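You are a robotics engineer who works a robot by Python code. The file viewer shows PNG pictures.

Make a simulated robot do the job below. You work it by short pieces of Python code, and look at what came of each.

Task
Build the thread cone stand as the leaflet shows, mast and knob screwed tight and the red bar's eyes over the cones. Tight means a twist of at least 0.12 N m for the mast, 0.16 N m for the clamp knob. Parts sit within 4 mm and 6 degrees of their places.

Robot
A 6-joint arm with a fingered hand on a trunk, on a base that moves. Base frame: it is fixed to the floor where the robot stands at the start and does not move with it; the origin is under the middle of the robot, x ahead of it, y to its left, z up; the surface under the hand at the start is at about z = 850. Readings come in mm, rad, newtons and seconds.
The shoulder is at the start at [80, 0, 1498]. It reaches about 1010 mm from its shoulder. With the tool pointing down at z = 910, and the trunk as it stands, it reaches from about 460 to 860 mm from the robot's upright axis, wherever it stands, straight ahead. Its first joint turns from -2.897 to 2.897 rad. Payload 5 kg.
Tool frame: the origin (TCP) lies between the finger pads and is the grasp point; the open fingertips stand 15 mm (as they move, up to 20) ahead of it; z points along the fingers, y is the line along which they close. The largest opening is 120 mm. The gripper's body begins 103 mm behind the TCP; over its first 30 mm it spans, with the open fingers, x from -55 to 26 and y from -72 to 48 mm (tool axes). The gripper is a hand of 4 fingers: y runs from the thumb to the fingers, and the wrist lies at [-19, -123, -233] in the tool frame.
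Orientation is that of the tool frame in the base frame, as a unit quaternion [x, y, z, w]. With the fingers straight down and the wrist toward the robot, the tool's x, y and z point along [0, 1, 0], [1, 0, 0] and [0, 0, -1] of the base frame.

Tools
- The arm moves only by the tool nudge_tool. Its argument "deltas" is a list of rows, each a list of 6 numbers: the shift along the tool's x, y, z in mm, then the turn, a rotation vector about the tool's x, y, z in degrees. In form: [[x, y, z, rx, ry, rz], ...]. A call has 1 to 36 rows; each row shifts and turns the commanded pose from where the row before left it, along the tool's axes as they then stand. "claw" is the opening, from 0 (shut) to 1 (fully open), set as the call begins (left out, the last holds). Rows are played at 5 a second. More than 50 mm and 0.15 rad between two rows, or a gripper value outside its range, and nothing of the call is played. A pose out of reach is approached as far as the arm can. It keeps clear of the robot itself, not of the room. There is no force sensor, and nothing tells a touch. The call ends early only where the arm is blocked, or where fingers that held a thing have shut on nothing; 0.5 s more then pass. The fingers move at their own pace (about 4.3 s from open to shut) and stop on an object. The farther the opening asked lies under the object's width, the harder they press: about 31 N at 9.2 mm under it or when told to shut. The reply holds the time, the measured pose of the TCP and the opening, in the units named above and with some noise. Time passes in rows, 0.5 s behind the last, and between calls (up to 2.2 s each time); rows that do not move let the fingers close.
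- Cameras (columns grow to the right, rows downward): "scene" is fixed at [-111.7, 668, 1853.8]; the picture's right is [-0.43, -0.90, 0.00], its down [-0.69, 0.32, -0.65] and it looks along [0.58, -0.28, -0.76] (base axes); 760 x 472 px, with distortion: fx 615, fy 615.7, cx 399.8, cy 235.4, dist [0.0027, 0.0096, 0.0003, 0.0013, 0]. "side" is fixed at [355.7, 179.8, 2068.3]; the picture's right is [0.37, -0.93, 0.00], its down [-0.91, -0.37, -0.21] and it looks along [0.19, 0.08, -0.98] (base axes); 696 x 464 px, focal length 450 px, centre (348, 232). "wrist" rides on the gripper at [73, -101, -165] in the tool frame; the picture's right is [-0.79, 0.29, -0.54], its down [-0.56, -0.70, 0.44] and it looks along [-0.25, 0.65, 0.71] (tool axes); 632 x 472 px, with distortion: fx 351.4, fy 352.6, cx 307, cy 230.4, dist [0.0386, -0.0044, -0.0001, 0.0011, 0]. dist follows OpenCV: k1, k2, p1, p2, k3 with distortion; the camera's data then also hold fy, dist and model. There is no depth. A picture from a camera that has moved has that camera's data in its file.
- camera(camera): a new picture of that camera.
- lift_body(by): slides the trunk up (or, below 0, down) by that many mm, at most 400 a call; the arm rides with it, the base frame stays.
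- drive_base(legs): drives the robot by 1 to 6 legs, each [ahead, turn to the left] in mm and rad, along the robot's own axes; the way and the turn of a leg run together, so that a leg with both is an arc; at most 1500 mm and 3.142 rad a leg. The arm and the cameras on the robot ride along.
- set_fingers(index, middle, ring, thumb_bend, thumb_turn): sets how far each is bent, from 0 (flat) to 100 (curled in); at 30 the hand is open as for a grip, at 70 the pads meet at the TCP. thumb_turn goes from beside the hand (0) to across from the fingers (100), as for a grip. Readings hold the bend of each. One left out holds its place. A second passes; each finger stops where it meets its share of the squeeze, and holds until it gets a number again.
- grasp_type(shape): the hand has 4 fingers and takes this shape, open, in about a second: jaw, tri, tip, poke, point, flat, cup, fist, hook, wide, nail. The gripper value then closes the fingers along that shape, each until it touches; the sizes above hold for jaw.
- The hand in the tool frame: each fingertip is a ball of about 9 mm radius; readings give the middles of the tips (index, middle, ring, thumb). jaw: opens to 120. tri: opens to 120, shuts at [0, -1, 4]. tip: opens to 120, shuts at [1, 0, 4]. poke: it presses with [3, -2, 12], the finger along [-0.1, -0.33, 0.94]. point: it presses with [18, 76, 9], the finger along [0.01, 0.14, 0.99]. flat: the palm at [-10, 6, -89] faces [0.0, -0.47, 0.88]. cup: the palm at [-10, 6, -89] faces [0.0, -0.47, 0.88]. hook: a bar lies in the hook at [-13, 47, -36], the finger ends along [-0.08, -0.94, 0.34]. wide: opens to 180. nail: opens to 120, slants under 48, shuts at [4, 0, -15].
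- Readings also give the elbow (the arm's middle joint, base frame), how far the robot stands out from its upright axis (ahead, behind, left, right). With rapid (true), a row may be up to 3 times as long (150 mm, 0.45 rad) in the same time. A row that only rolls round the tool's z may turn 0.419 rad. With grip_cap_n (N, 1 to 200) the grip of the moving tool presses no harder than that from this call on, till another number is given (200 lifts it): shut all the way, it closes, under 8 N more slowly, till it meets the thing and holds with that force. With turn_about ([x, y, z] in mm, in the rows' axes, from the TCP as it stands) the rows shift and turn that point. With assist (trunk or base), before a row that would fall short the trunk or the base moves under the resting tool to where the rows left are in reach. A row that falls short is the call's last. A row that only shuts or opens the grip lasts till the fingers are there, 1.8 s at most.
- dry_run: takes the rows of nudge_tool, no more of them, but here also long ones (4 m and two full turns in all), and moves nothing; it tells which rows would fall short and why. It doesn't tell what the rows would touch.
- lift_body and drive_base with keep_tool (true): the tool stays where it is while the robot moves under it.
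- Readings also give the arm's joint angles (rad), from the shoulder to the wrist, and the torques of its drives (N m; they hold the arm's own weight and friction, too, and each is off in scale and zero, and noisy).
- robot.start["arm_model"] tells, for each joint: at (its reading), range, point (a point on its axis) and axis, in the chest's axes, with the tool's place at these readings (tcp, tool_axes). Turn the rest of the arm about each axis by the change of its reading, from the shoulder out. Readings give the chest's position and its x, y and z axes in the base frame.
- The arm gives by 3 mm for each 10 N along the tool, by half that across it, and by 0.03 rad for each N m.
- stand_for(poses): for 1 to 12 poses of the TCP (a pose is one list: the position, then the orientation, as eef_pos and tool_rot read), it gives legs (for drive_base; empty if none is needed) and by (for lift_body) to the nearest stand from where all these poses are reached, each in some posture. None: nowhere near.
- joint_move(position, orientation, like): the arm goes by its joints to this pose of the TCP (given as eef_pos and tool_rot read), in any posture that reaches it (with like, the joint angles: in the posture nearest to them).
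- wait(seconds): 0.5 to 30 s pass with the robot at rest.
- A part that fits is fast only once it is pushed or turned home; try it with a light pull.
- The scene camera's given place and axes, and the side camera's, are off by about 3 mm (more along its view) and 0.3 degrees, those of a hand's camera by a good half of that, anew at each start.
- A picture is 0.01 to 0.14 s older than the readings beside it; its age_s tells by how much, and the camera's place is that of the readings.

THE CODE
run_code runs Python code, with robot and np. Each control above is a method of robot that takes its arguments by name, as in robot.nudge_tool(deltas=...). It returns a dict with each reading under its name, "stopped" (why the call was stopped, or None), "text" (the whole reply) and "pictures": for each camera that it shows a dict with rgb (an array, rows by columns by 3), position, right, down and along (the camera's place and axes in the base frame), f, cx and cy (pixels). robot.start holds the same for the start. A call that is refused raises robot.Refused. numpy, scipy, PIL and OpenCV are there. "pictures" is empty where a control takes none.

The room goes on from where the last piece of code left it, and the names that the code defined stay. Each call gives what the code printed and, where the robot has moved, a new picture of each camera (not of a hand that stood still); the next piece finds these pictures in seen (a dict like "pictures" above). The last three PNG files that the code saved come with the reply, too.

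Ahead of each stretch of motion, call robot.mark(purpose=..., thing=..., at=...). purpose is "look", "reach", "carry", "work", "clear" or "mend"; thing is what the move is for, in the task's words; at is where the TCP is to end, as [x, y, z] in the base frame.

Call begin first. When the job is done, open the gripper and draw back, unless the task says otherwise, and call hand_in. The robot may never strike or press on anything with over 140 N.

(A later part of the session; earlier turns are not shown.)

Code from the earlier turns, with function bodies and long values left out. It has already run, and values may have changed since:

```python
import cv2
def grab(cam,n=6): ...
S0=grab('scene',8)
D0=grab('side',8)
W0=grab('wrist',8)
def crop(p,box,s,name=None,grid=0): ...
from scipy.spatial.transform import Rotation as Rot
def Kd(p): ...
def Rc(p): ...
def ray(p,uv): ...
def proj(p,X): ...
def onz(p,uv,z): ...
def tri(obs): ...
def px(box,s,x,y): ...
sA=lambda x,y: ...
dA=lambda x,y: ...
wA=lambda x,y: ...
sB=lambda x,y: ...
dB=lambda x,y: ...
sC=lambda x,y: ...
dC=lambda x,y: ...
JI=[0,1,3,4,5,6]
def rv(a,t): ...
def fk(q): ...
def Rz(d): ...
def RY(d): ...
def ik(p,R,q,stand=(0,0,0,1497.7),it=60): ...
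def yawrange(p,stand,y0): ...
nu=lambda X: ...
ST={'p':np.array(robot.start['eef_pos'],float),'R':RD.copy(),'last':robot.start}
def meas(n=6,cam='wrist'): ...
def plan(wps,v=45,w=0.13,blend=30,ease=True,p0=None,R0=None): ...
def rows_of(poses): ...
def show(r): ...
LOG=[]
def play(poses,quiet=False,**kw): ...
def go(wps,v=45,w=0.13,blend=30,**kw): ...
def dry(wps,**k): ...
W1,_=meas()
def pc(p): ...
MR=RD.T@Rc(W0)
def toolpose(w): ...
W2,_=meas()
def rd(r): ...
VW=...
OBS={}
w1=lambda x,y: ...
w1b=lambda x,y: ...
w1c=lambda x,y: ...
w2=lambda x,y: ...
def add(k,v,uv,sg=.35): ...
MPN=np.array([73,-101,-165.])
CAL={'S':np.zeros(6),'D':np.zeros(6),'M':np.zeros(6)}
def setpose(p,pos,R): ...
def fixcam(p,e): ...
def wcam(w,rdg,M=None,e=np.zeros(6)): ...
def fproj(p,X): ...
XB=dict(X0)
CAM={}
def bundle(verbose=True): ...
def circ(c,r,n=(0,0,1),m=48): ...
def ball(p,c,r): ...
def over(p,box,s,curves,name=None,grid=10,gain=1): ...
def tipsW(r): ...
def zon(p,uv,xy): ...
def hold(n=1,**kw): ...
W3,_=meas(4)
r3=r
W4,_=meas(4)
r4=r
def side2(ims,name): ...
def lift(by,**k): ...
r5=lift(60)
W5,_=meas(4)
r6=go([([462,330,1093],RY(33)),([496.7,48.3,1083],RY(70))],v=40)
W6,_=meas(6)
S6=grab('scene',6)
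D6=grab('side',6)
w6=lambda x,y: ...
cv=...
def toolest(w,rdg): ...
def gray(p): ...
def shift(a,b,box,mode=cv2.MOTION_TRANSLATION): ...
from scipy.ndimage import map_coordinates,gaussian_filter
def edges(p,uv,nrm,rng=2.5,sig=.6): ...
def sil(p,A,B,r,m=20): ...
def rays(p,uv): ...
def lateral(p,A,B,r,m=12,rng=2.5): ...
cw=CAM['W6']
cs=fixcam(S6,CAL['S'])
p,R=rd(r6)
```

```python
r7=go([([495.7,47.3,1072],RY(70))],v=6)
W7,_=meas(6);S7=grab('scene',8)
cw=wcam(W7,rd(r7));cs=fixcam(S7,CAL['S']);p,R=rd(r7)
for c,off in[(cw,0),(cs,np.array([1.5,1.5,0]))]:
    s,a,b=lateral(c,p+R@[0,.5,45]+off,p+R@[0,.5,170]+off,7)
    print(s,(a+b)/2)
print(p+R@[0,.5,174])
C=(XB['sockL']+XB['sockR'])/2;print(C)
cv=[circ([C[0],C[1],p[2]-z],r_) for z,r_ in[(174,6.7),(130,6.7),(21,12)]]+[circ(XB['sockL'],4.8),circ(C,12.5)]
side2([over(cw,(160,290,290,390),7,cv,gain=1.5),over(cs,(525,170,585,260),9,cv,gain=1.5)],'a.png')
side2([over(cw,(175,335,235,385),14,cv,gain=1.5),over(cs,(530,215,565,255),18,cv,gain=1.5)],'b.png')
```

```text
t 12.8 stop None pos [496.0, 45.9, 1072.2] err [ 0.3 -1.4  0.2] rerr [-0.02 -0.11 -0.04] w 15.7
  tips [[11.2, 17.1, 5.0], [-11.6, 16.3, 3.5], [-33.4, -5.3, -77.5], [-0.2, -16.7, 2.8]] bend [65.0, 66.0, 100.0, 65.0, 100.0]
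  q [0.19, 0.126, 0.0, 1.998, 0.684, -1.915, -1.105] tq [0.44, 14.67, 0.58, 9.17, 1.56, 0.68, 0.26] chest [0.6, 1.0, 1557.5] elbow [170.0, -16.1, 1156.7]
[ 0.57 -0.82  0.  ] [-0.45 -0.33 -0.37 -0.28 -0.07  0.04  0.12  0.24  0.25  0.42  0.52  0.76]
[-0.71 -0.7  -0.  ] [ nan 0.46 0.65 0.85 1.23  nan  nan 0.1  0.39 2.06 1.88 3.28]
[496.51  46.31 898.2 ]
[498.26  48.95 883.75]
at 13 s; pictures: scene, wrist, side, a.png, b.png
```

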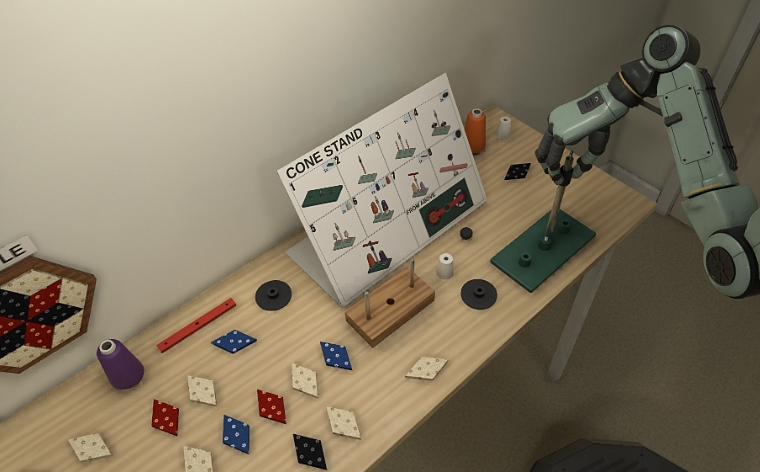

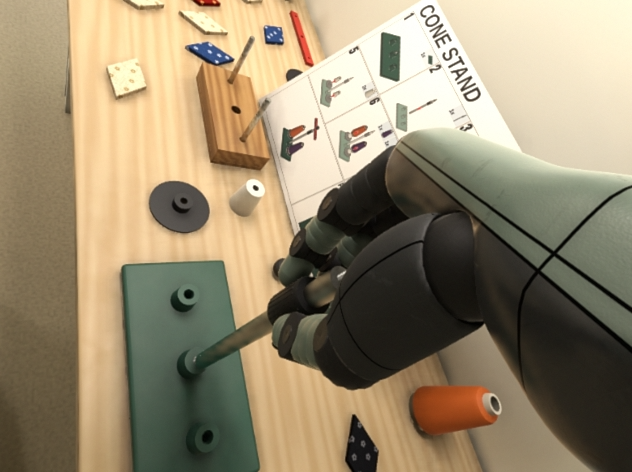

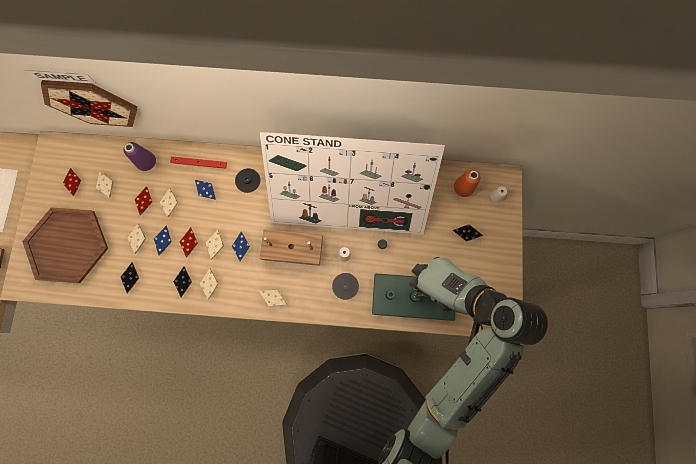

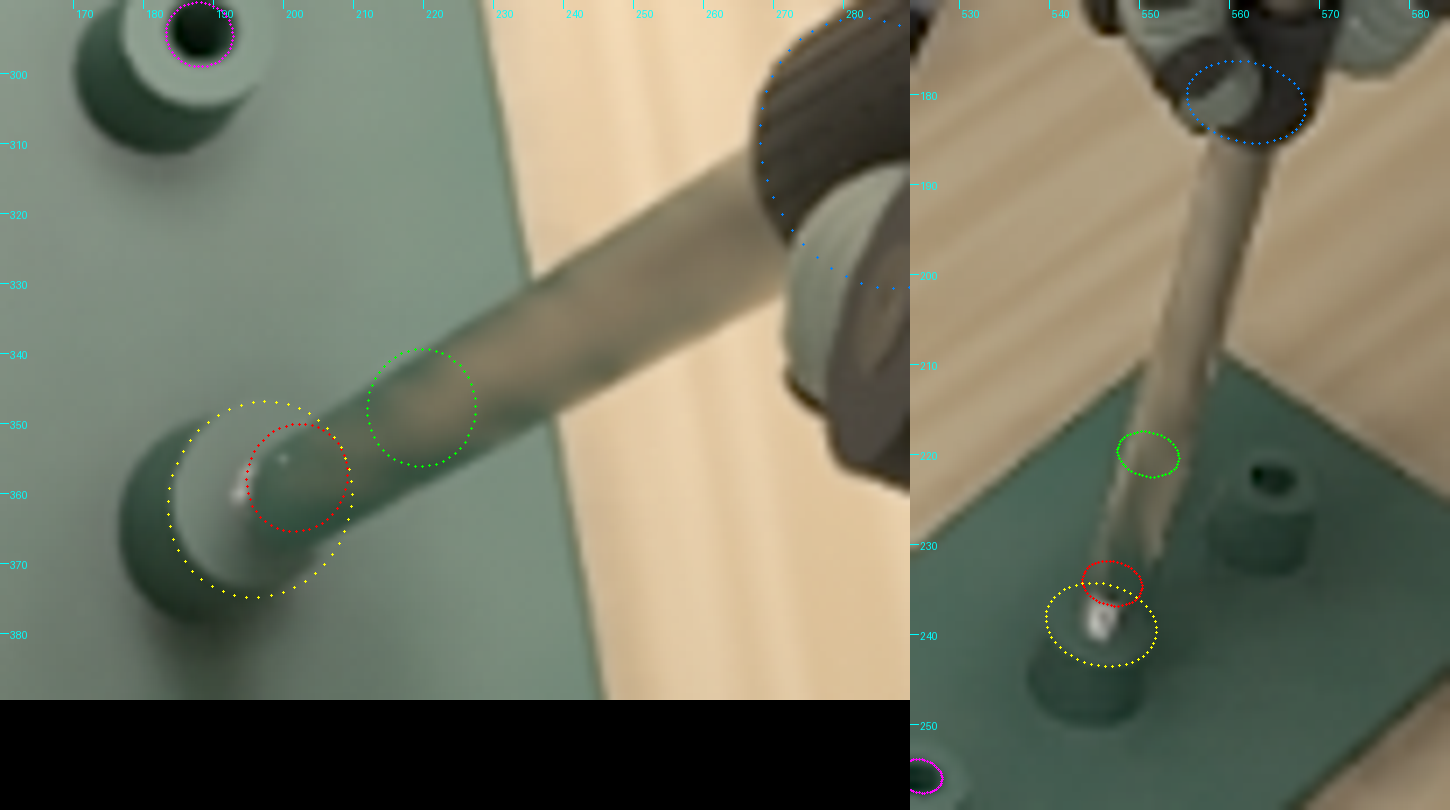

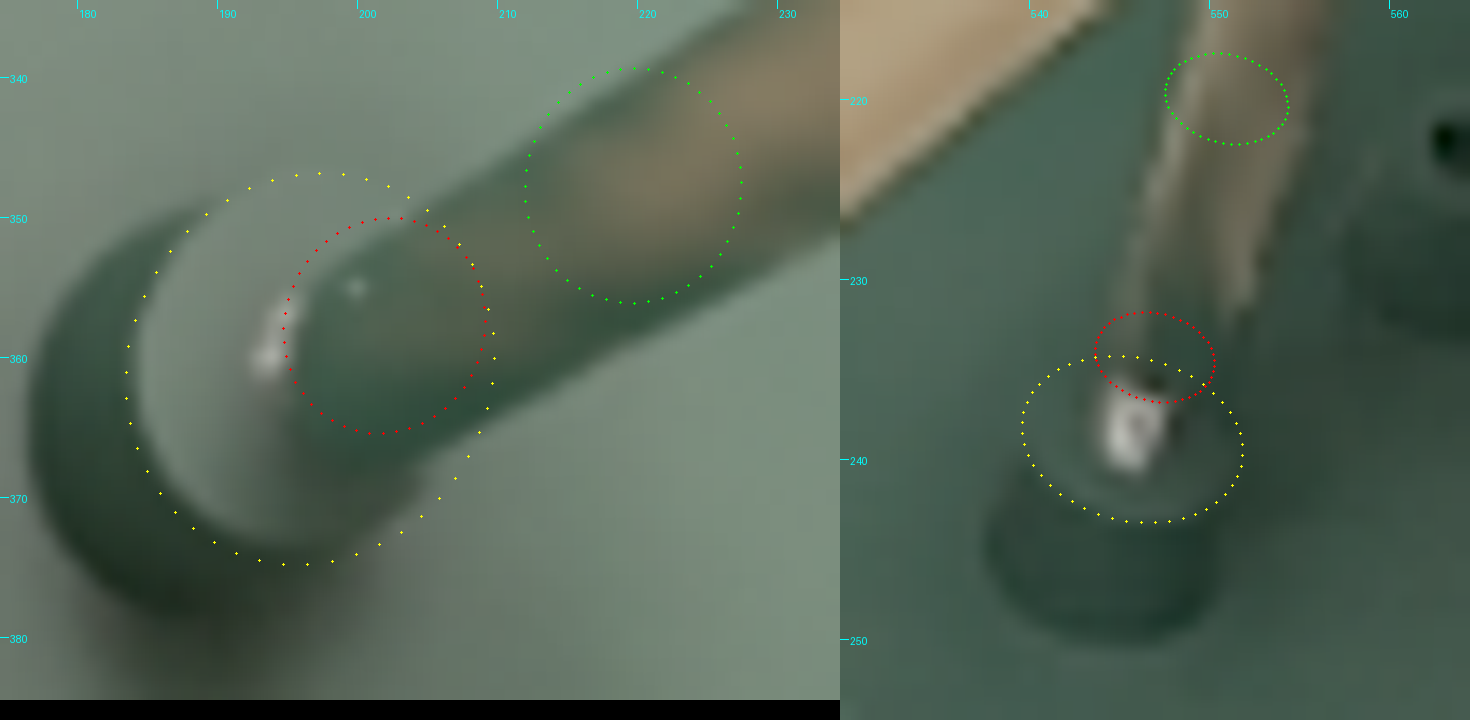

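```python
r8=go([([496.2,49.4,1069],RY(70))],v=3)
W8,_=meas(6);S8=grab('scene',8)
def mastcheck(w,s_,rr,zf=174):
    cw=wcam(w,rd(rr));cs=fixcam(s_,CAL['S']);p,R=rd(rr)
    for c in(cw,cs):
        s,a,b=lateral(c,[C[0],C[1],p[2]-45],[C[0],C[1],p[2]-168],7)
        print(s,(a+b)/2)
    cv=[circ([C[0],C[1],p[2]-z],r_) for z,r_ in[(zf,6.7),(130,6.7),(21,12)]]+[circ(XB['sockL'],4.8),circ(C,12)]
    side2([over(cw,(160,285,290,390),7,cv,gain=1.5),over(cs,(525,170,585,260),9,cv,gain=1.5)],'a.png')
    side2([over(cw,(175,335,235,385),14,cv,gain=1.5),over(cs,(530,215,565,255),18,cv,gain=1.5)],'b.png')
mastcheck(W8,S8,r8)
```

```text
t 13.5 stop None pos [495.6, 48.8, 1067.0] err [-0.6 -0.6 -2. ] rerr [-0.02 -0.11 -0.04] w 15.7
  tips [[11.2, 17.1, 5.0], [-11.6, 16.3, 3.5], [-33.4, -5.3, -77.5], [-0.2, -16.7, 2.8]] bend [65.0, 66.0, 100.0, 65.0, 100.0]
  q [0.185, 0.122, 0.0, 1.995, 0.679, -1.906, -1.107] tq [0.19, 14.61, 0.7, 9.21, 1.54, 0.73, 0.25] chest [0.7, 0.9, 1557.5] elbow [166.3, -16.5, 1158.2]
[ 0.55 -0.83  0.  ] [  nan   nan   nan   nan   nan -1.62 -1.44 -1.32 -1.47 -1.14 -1.21 -0.62]
[-0.71 -0.7  -0.  ] [ 0.37  0.46  0.66  0.56   nan -0.96 -2.21 -0.19 -0.39  1.87  0.99  1.89]
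at 14 s; pictures: scene, wrist, side, a.png, b.png
```

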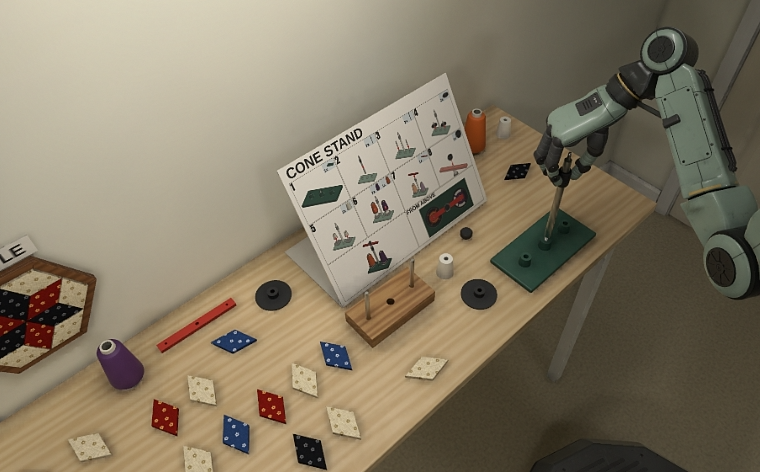

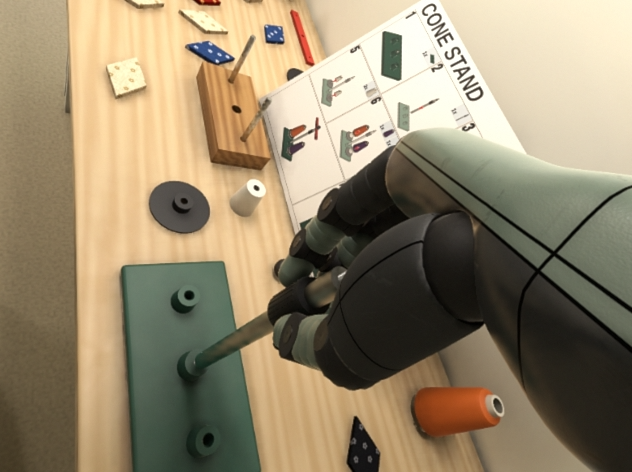

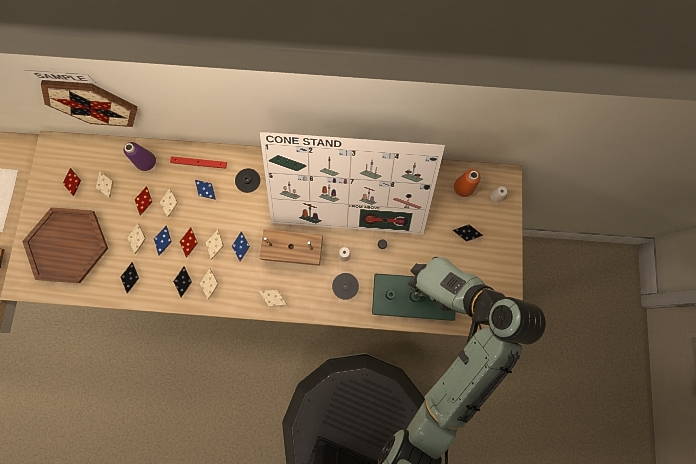

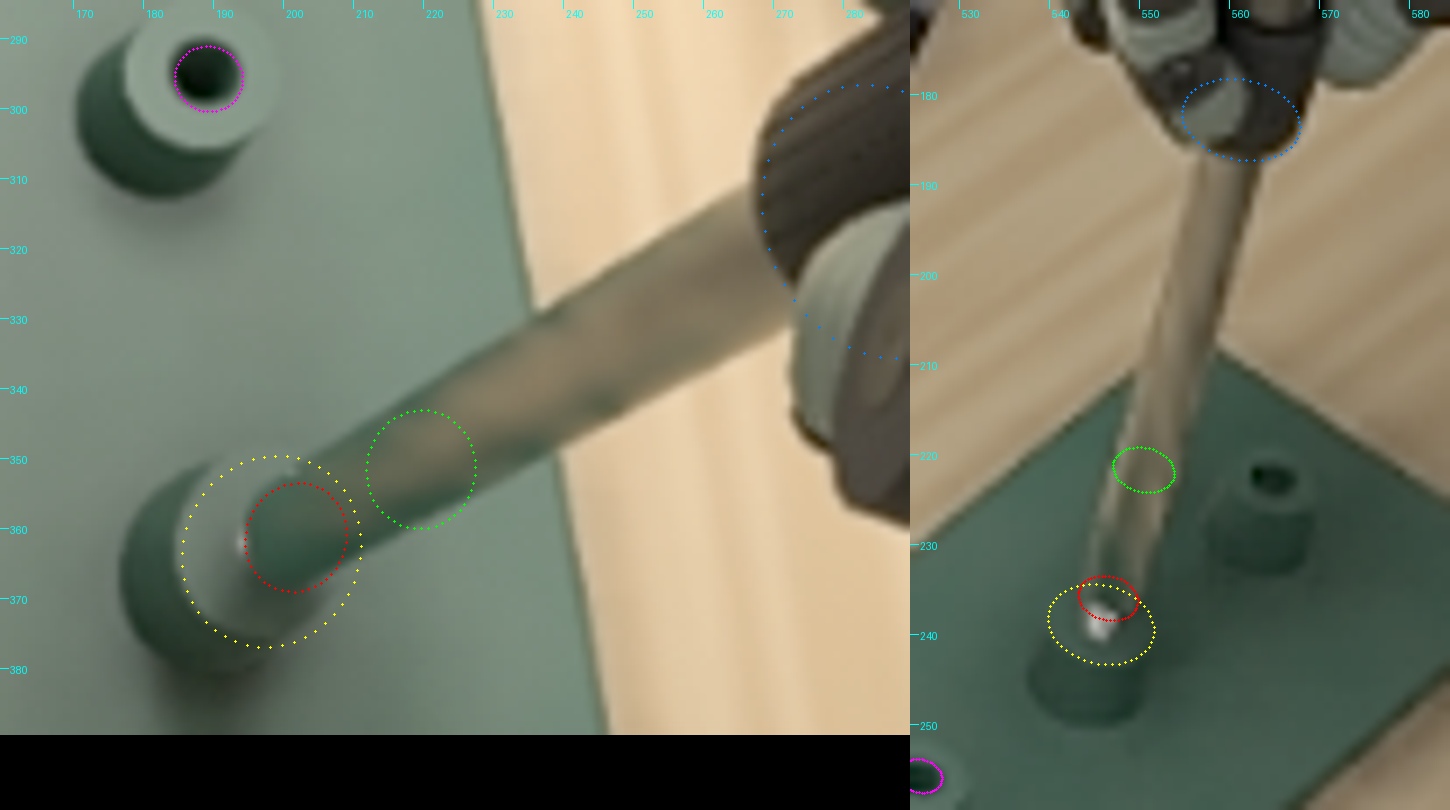

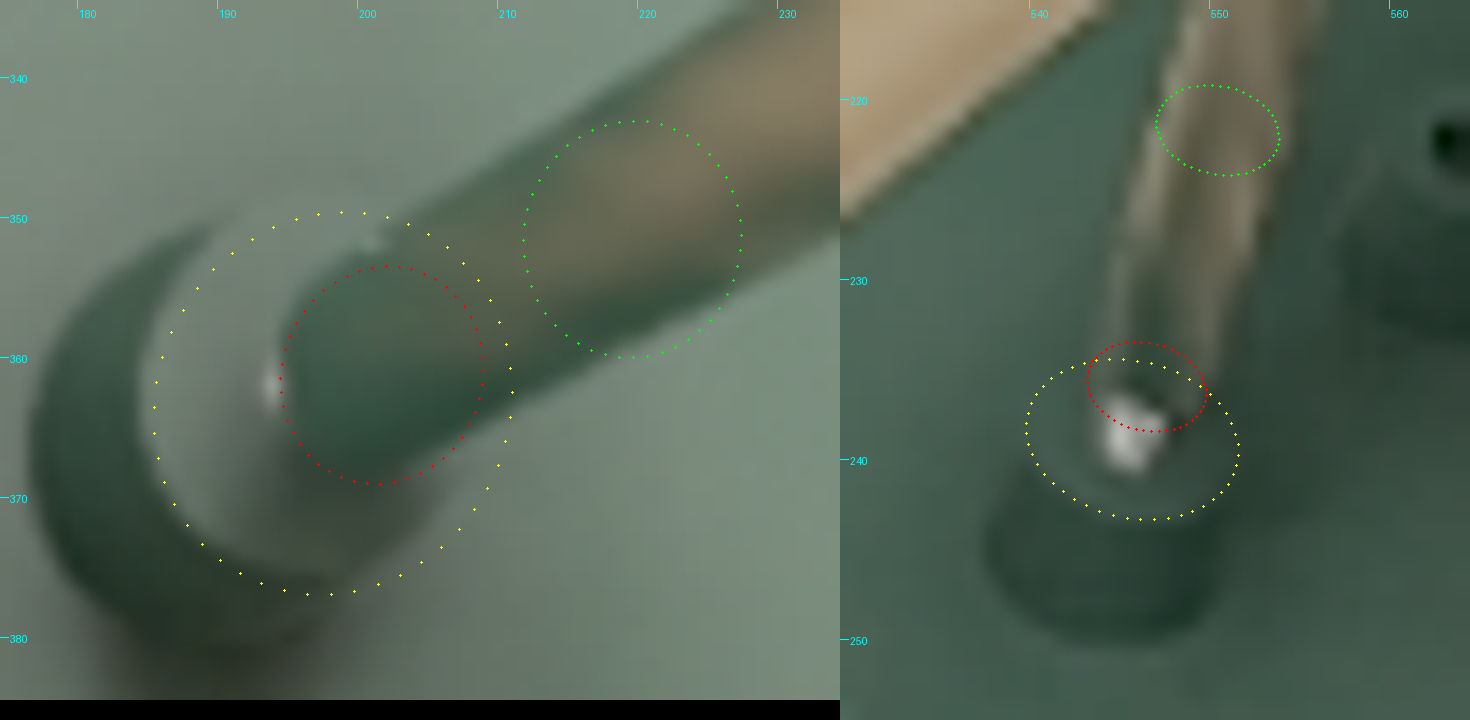

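```python
r9=go([([496.3,49.4,1063],RY(70))],v=2.5)
W9,_=meas(6);S9=grab('scene',8)
def wrench(r,ref):
    t,Rr,pts,axs=fk(np.array(r['joint angles']))
    J=np.vstack([np.cross(axs,(t-pts)/1000).T,axs.T])
    d=(np.array(r['joint torques'])-np.array(ref['joint torques']))[JI]
    return d,-np.linalg.solve(J.T,d),'Fz~%.1f'%(-(J[2]@d)/(J[2]@J[2]))
print(wrench(r9,r8))
mastcheck(W9,S9,r9)
```

```text
t 14.5 stop None pos [496.8, 48.4, 1063.1] err [ 0.5 -1.   0.1] rerr [-0.02 -0.11 -0.04] w 15.7
  tips [[11.2, 17.1, 5.0], [-11.6, 16.3, 3.5], [-33.4, -5.3, -77.5], [-0.2, -16.7, 2.8]] bend [65.0, 66.0, 100.0, 65.0, 100.0]
  q [0.185, 0.117, 0.0, 1.981, 0.675, -1.892, -1.119] tq [0.02, 13.61, 0.65, 9.22, 1.5, 0.69, 0.25] chest [0.7, 0.9, 1557.5] elbow [160.8, -18.0, 1156.9]
(array([-0.17, -1.  ,  0.01, -0.04, -0.04,  0.  ]), array([ 2.22, -0.82,  0.92,  0.13,  0.51,  0.28]), 'Fz~1.5')
[ 0.56 -0.83  0.  ] [-1.23 -1.13 -1.1  -1.1  -0.84 -0.79 -0.74 -0.68 -0.82 -0.59 -0.64 -0.62]
[-0.71 -0.7  -0.  ] [-0.28 -0.37 -0.19 -0.09   nan -1.92 -0.87  0.19 -0.1  -0.    0.7   1.1 ]
at 15 s; pictures: scene, wrist, side, a.png, b.png
```

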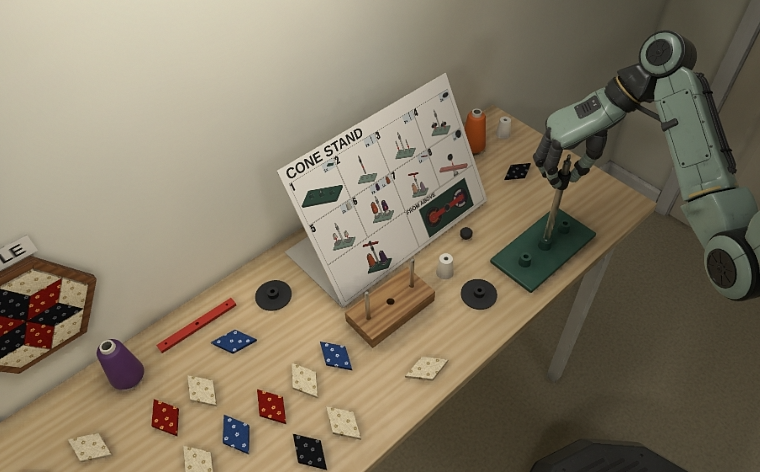

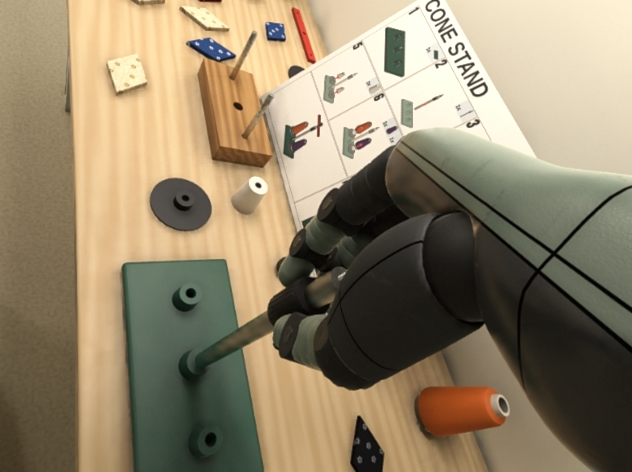

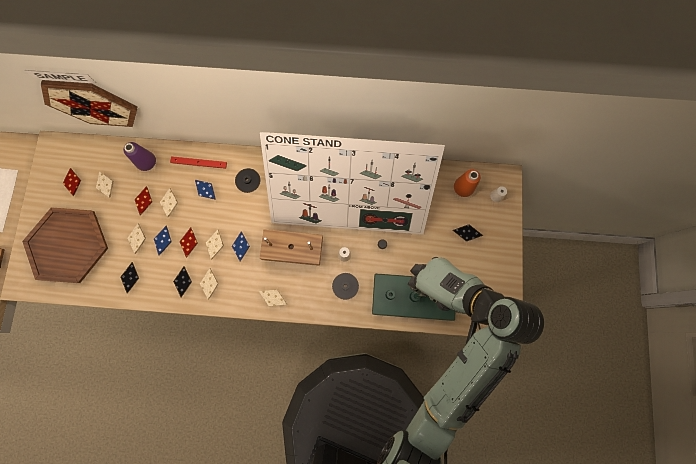

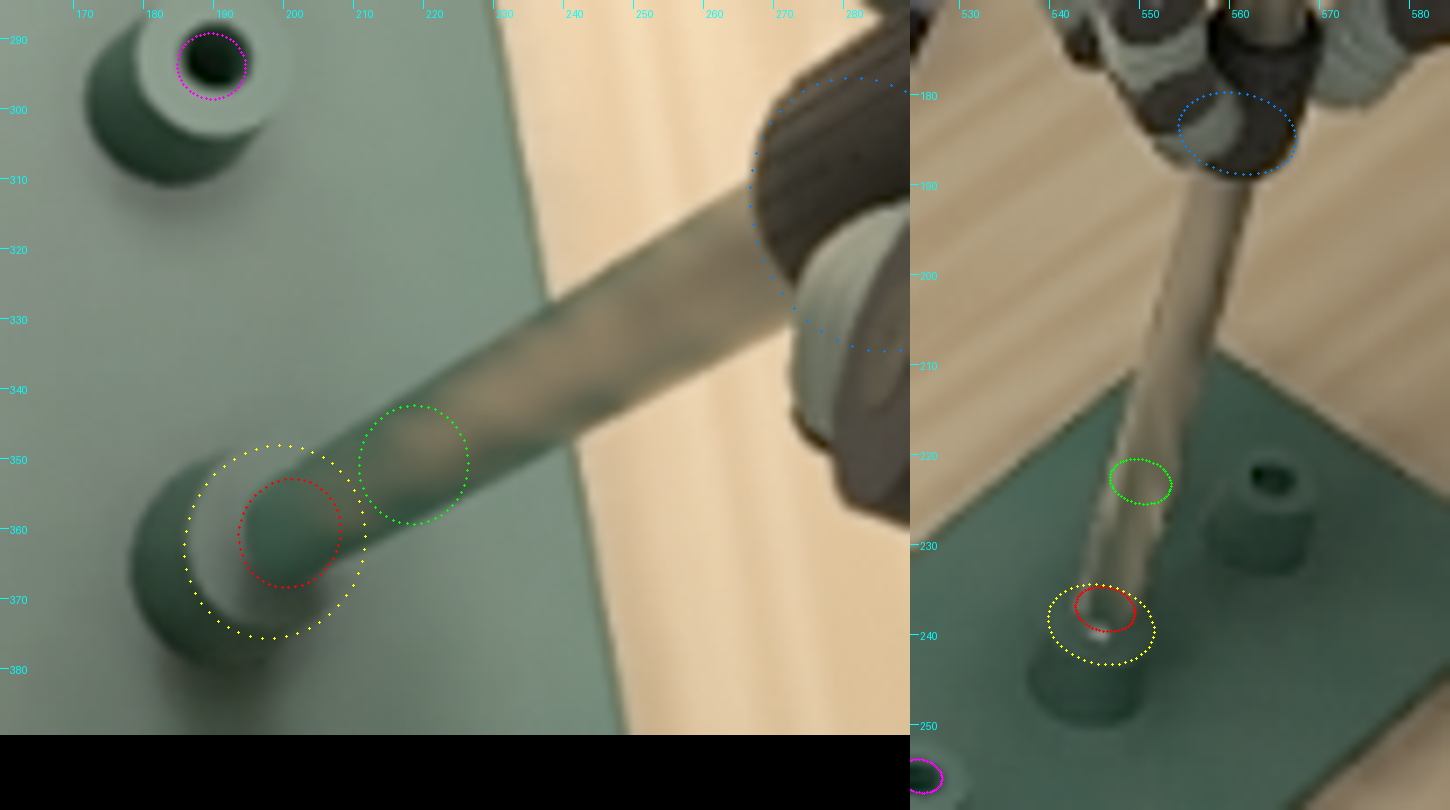

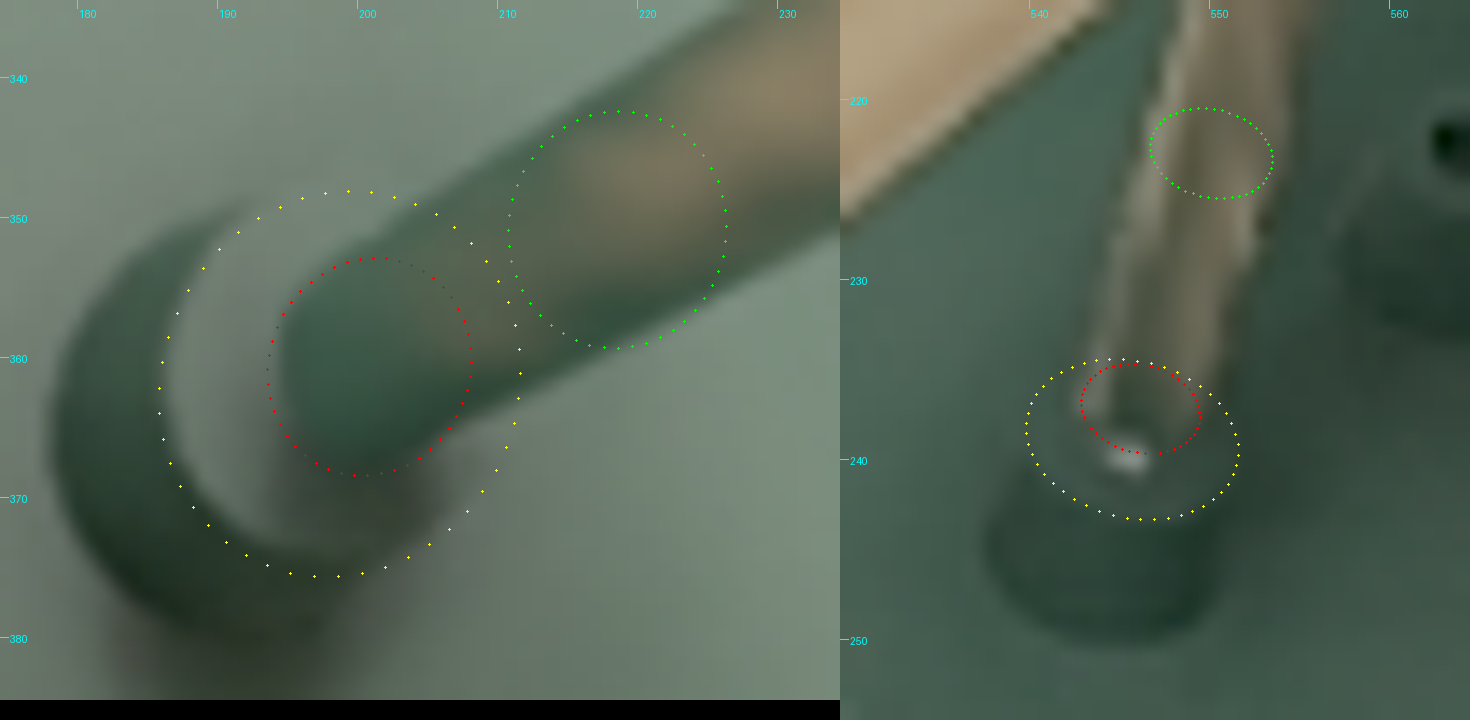

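```python
r10=go([([496.3,49.4,1059.5],RY(70))],v=2)
W10,_=meas(6);S10=grab('scene',8)
print(wrench(r10,r8))
mastcheck(W10,S10,r10)
```

```text
t 15.1 stop None pos [496.6, 49.5, 1060.5] err [0.3 0.1 1. ] rerr [ 0.07 -0.25 -0.15] w 15.9
  tips [[11.6, 15.8, 5.7], [-11.6, 16.3, 3.5], [-33.4, -5.3, -77.5], [-0.6, -17.0, 3.3]] bend [65.0, 66.0, 100.0, 65.0, 100.0]
  q [0.185, 0.112, 0.0, 1.981, 0.675, -1.885, -1.122] tq [-0.3, 10.67, 0.74, 7.55, 1.32, -0.08, 0.29] chest [0.5, 0.6, 1557.6] elbow [163.4, -15.4, 1155.4]
(array([-0.49, -3.94, -1.66, -0.22, -0.81,  0.04]), array([ 4.44, -1.19,  5.32, -0.04,  0.48,  0.22]), 'Fz~7.9')
[ 0.55 -0.83  0.  ] [nan nan nan nan nan nan nan nan nan nan nan nan]
[-0.71 -0.7  -0.  ] [ 0.    0.19  0.19  0.38   nan   nan -0.67 -0.49  1.18 -0.99  1.1   1.3 ]
at 15 s; pictures: scene, wrist, side, a.png, b.png
```

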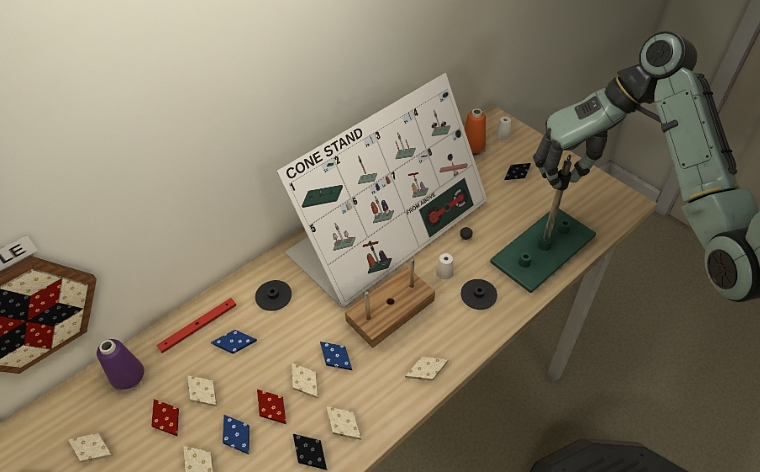

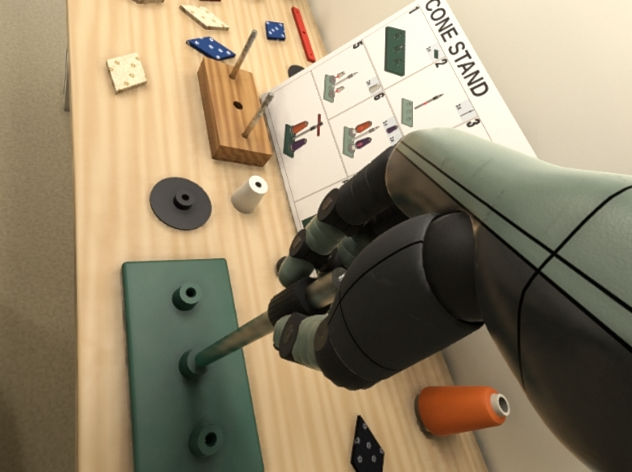

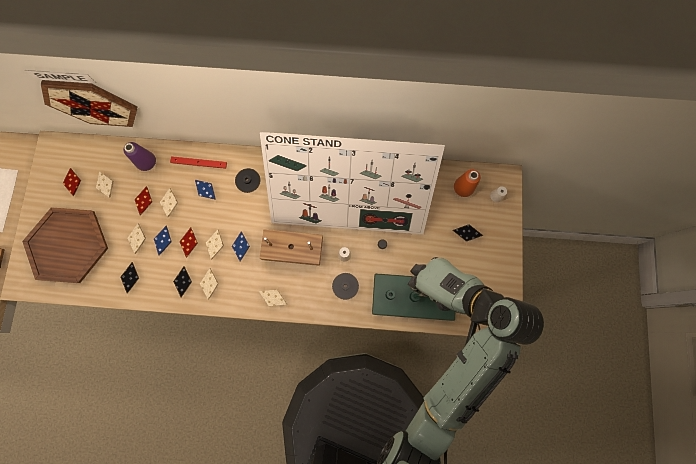

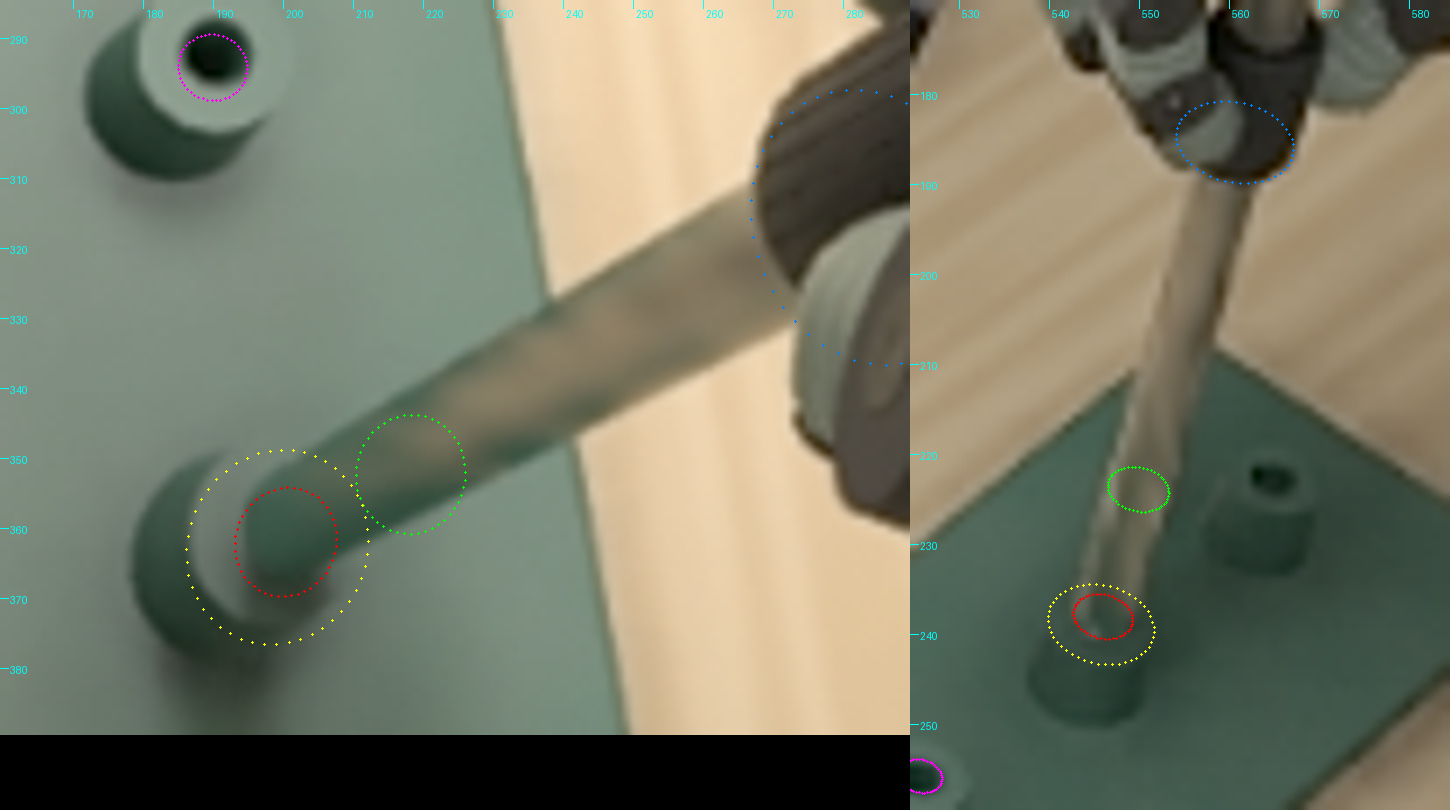

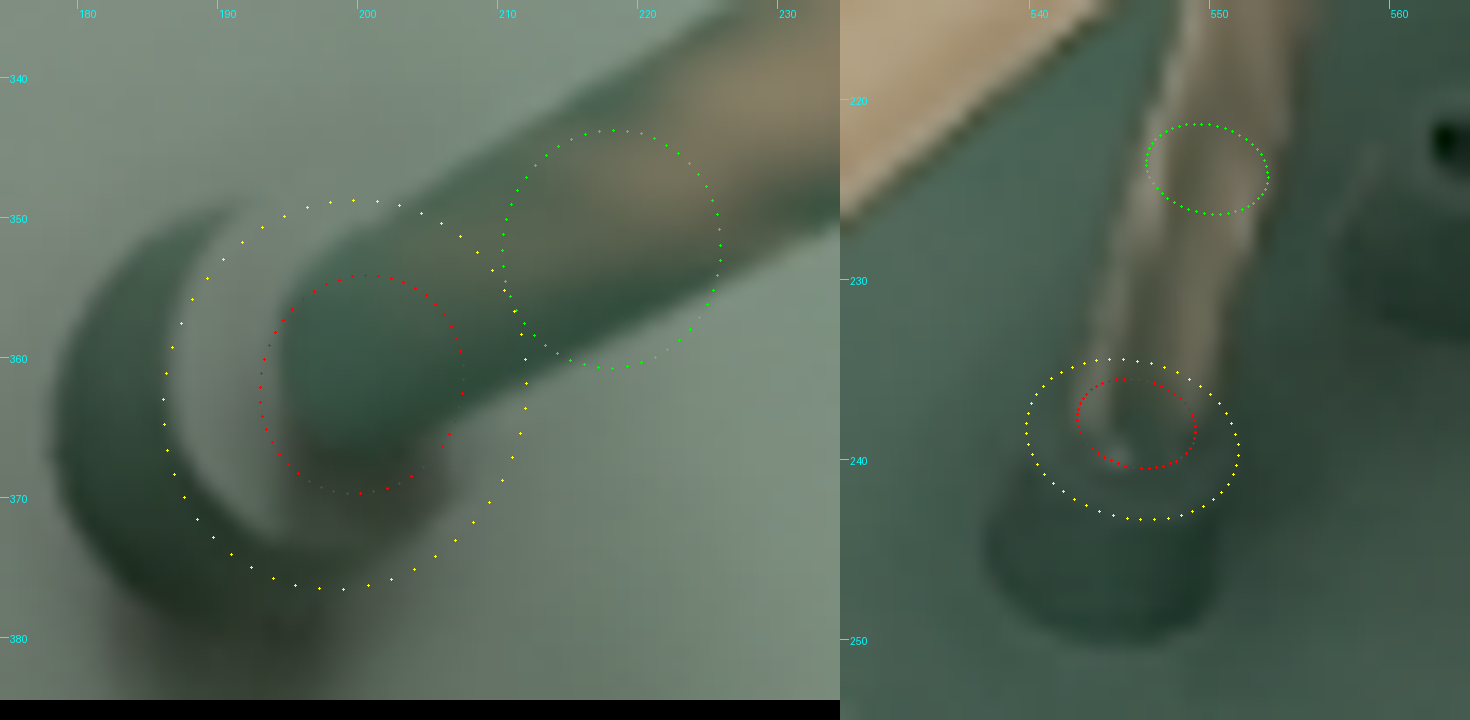

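```python
AXM=np.array([497.1,49.3,0])
def arc(ax,off,y0,y1,z0,z1,step=7.5,Rfix=np.eye(3)):
    n=int(np.ceil(abs(y1-y0)/step))+1
    wt=np.ones(n);wt[0]=wt[-1]=.5;s=np.cumsum(wt)/wt.sum()
    f=lambda t:np.array([ax[0],ax[1],z0+(z1-z0)*t])-RY(y0+(y1-y0)*t)@np.array([off[0],off[1],0])
    d=ST['p']-f(0)
    return [(f(t)+d*(1-t),RY(y0+(y1-y0)*t)@Rfix) for t in s]
robot.mark(purpose='work',thing='mast',at=[497,49,1059])
ps=arc(AXM,(-.3,.6),70,-62,1059.5,1059)
print(robot.dry_run(deltas=rows_of(ps))['text'])
r11=play(ps[:9]);W11,_=meas(4);S11=grab('scene',4)
print('base',shift(S0,S11,(485,250,560,295),cv2.MOTION_EUCLIDEAN))
mastcheck(W11,S11,r11)
```

```text
every row is in reach
fingertips at the last pose, as now bent (base frame): [[514.0, 41.0, 1054.0], [494.0, 30.0, 1055.0], [465.0, 39.0, 1137.0], [488.0, 64.0, 1056.0]]
t 17.4 stop None pos [495.7, 49.1, 1060.9] err [-0.6  -0.71  1.64] rerr [ 0.16  0.01 -0.29] w 16.3
  tips [[11.4, 16.0, 3.7], [-11.6, 16.3, 3.5], [-33.4, -5.3, -77.5], [-1.3, -17.9, 3.0]] bend [66.0, 66.0, 100.0, 64.0, 100.0]
  q [-0.047, -0.127, 0.0, 2.248, 0.054, -1.477, -0.072] tq [0.05, 7.74, 0.55, 9.14, 0.43, 1.32, 0.22] chest [0.2, 0.9, 1557.5] elbow [68.4, 0.9, 1150.2]
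base (1.0, array([ 0.02, -0.02], dtype=float32), 0.05)
[-0.46 -0.89 -0.  ] [ 0.42  0.54  1.15 -0.64 -0.62  0.43 -0.22  0.84  0.09  0.5   0.99  0.58]
[-0.71 -0.7  -0.  ] [-0.18  0.    0.19  0.28 -1.61   nan -0.29 -0.78 -0.68   nan  1.    1.2 ]
at 17 s; pictures: scene, wrist, side, a.png, b.png
```

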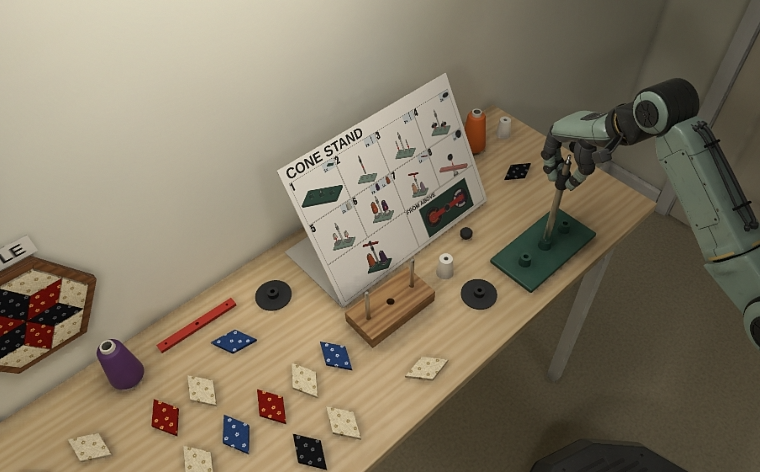

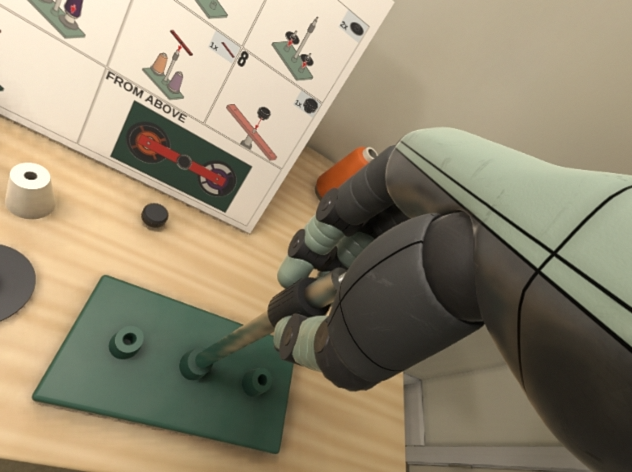

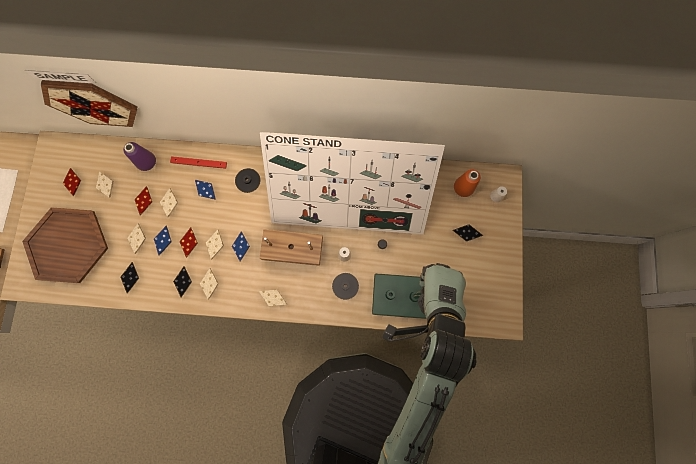

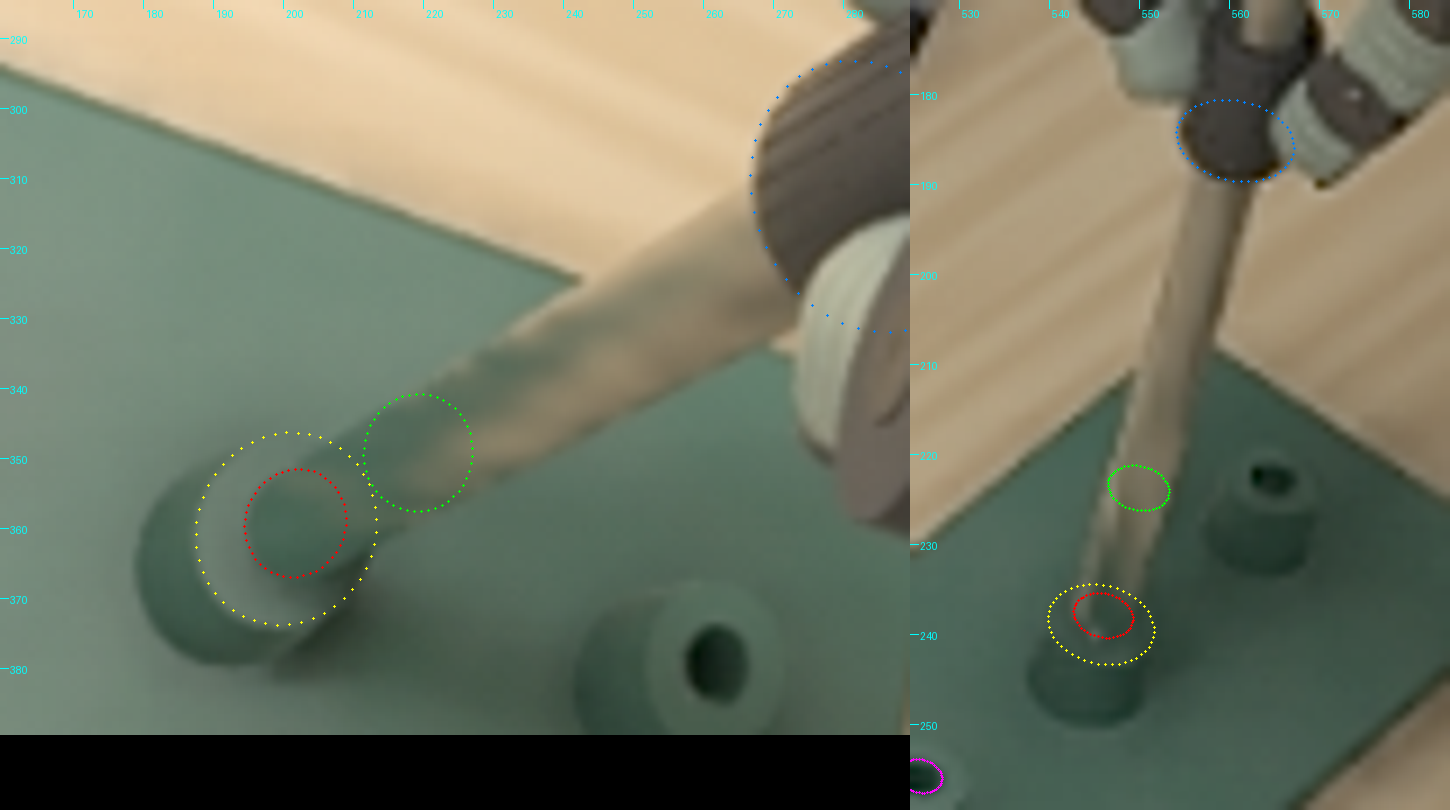

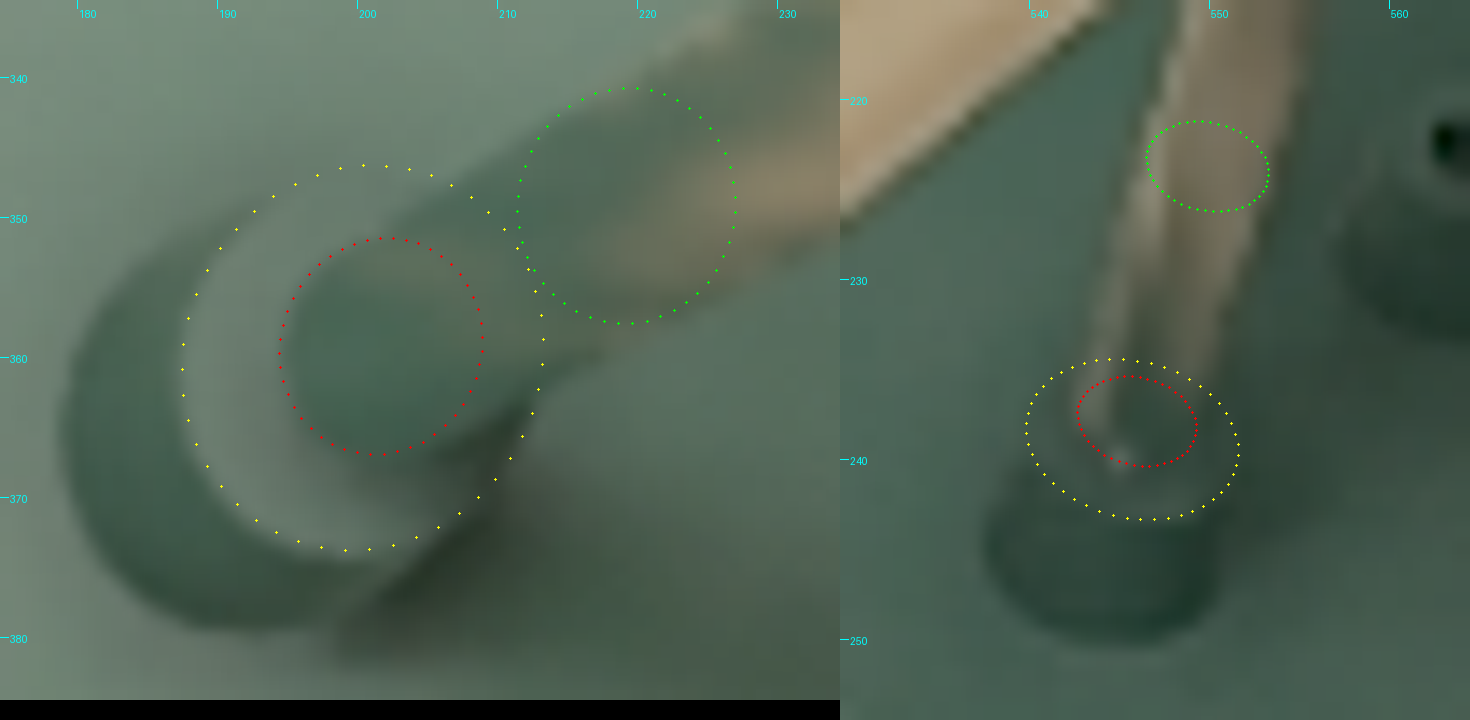

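```python
r12=play(ps[9:]);W12,_=meas(4);S12=grab('scene',6);D12=grab('side',4)
print('base',shift(S0,S12,(485,250,560,295),cv2.MOTION_EUCLIDEAN))
mastcheck(W12,S12,r12)
side2([over(w,(260,265,345,335),6,[],gain=1.8) for w in(W10,W11,W12)],'c.png')
```

```text
t 19.9 stop None pos [496.3, 50.1, 1058.9] err [-0.78  0.13 -0.1 ] rerr [ 0.14 -0.08  0.02] w 16.3
  tips [[11.4, 16.0, 3.7], [-12.1, 15.5, 4.1], [-33.4, -5.3, -77.5], [0.7, -18.6, 3.2]] bend [66.0, 67.0, 100.0, 64.0, 100.0]
  q [-0.412, 0.054, 0.0, 2.053, -0.698, -1.946, 1.175] tq [2.01, 11.01, 0.68, 7.95, -1.16, 0.37, 0.24] chest [-0.2, 0.6, 1556.3] elbow [134.6, 26.8, 1152.1]
base (0.99, array([ 0.19, -0.08], dtype=float32), 0.26)
[-0.99  0.11  0.  ] [ 1.2    nan  1.24  1.42  1.54   nan   nan  1.16  1.44   nan -0.34  1.73]
[-0.71 -0.7  -0.  ] [ 0.09  0.28  0.47  0.57 -0.76   nan -0.87 -0.88 -0.78  1.39  1.39  2.4 ]
at 20 s; pictures: scene, wrist, side, a.png, b.png, c.png
```

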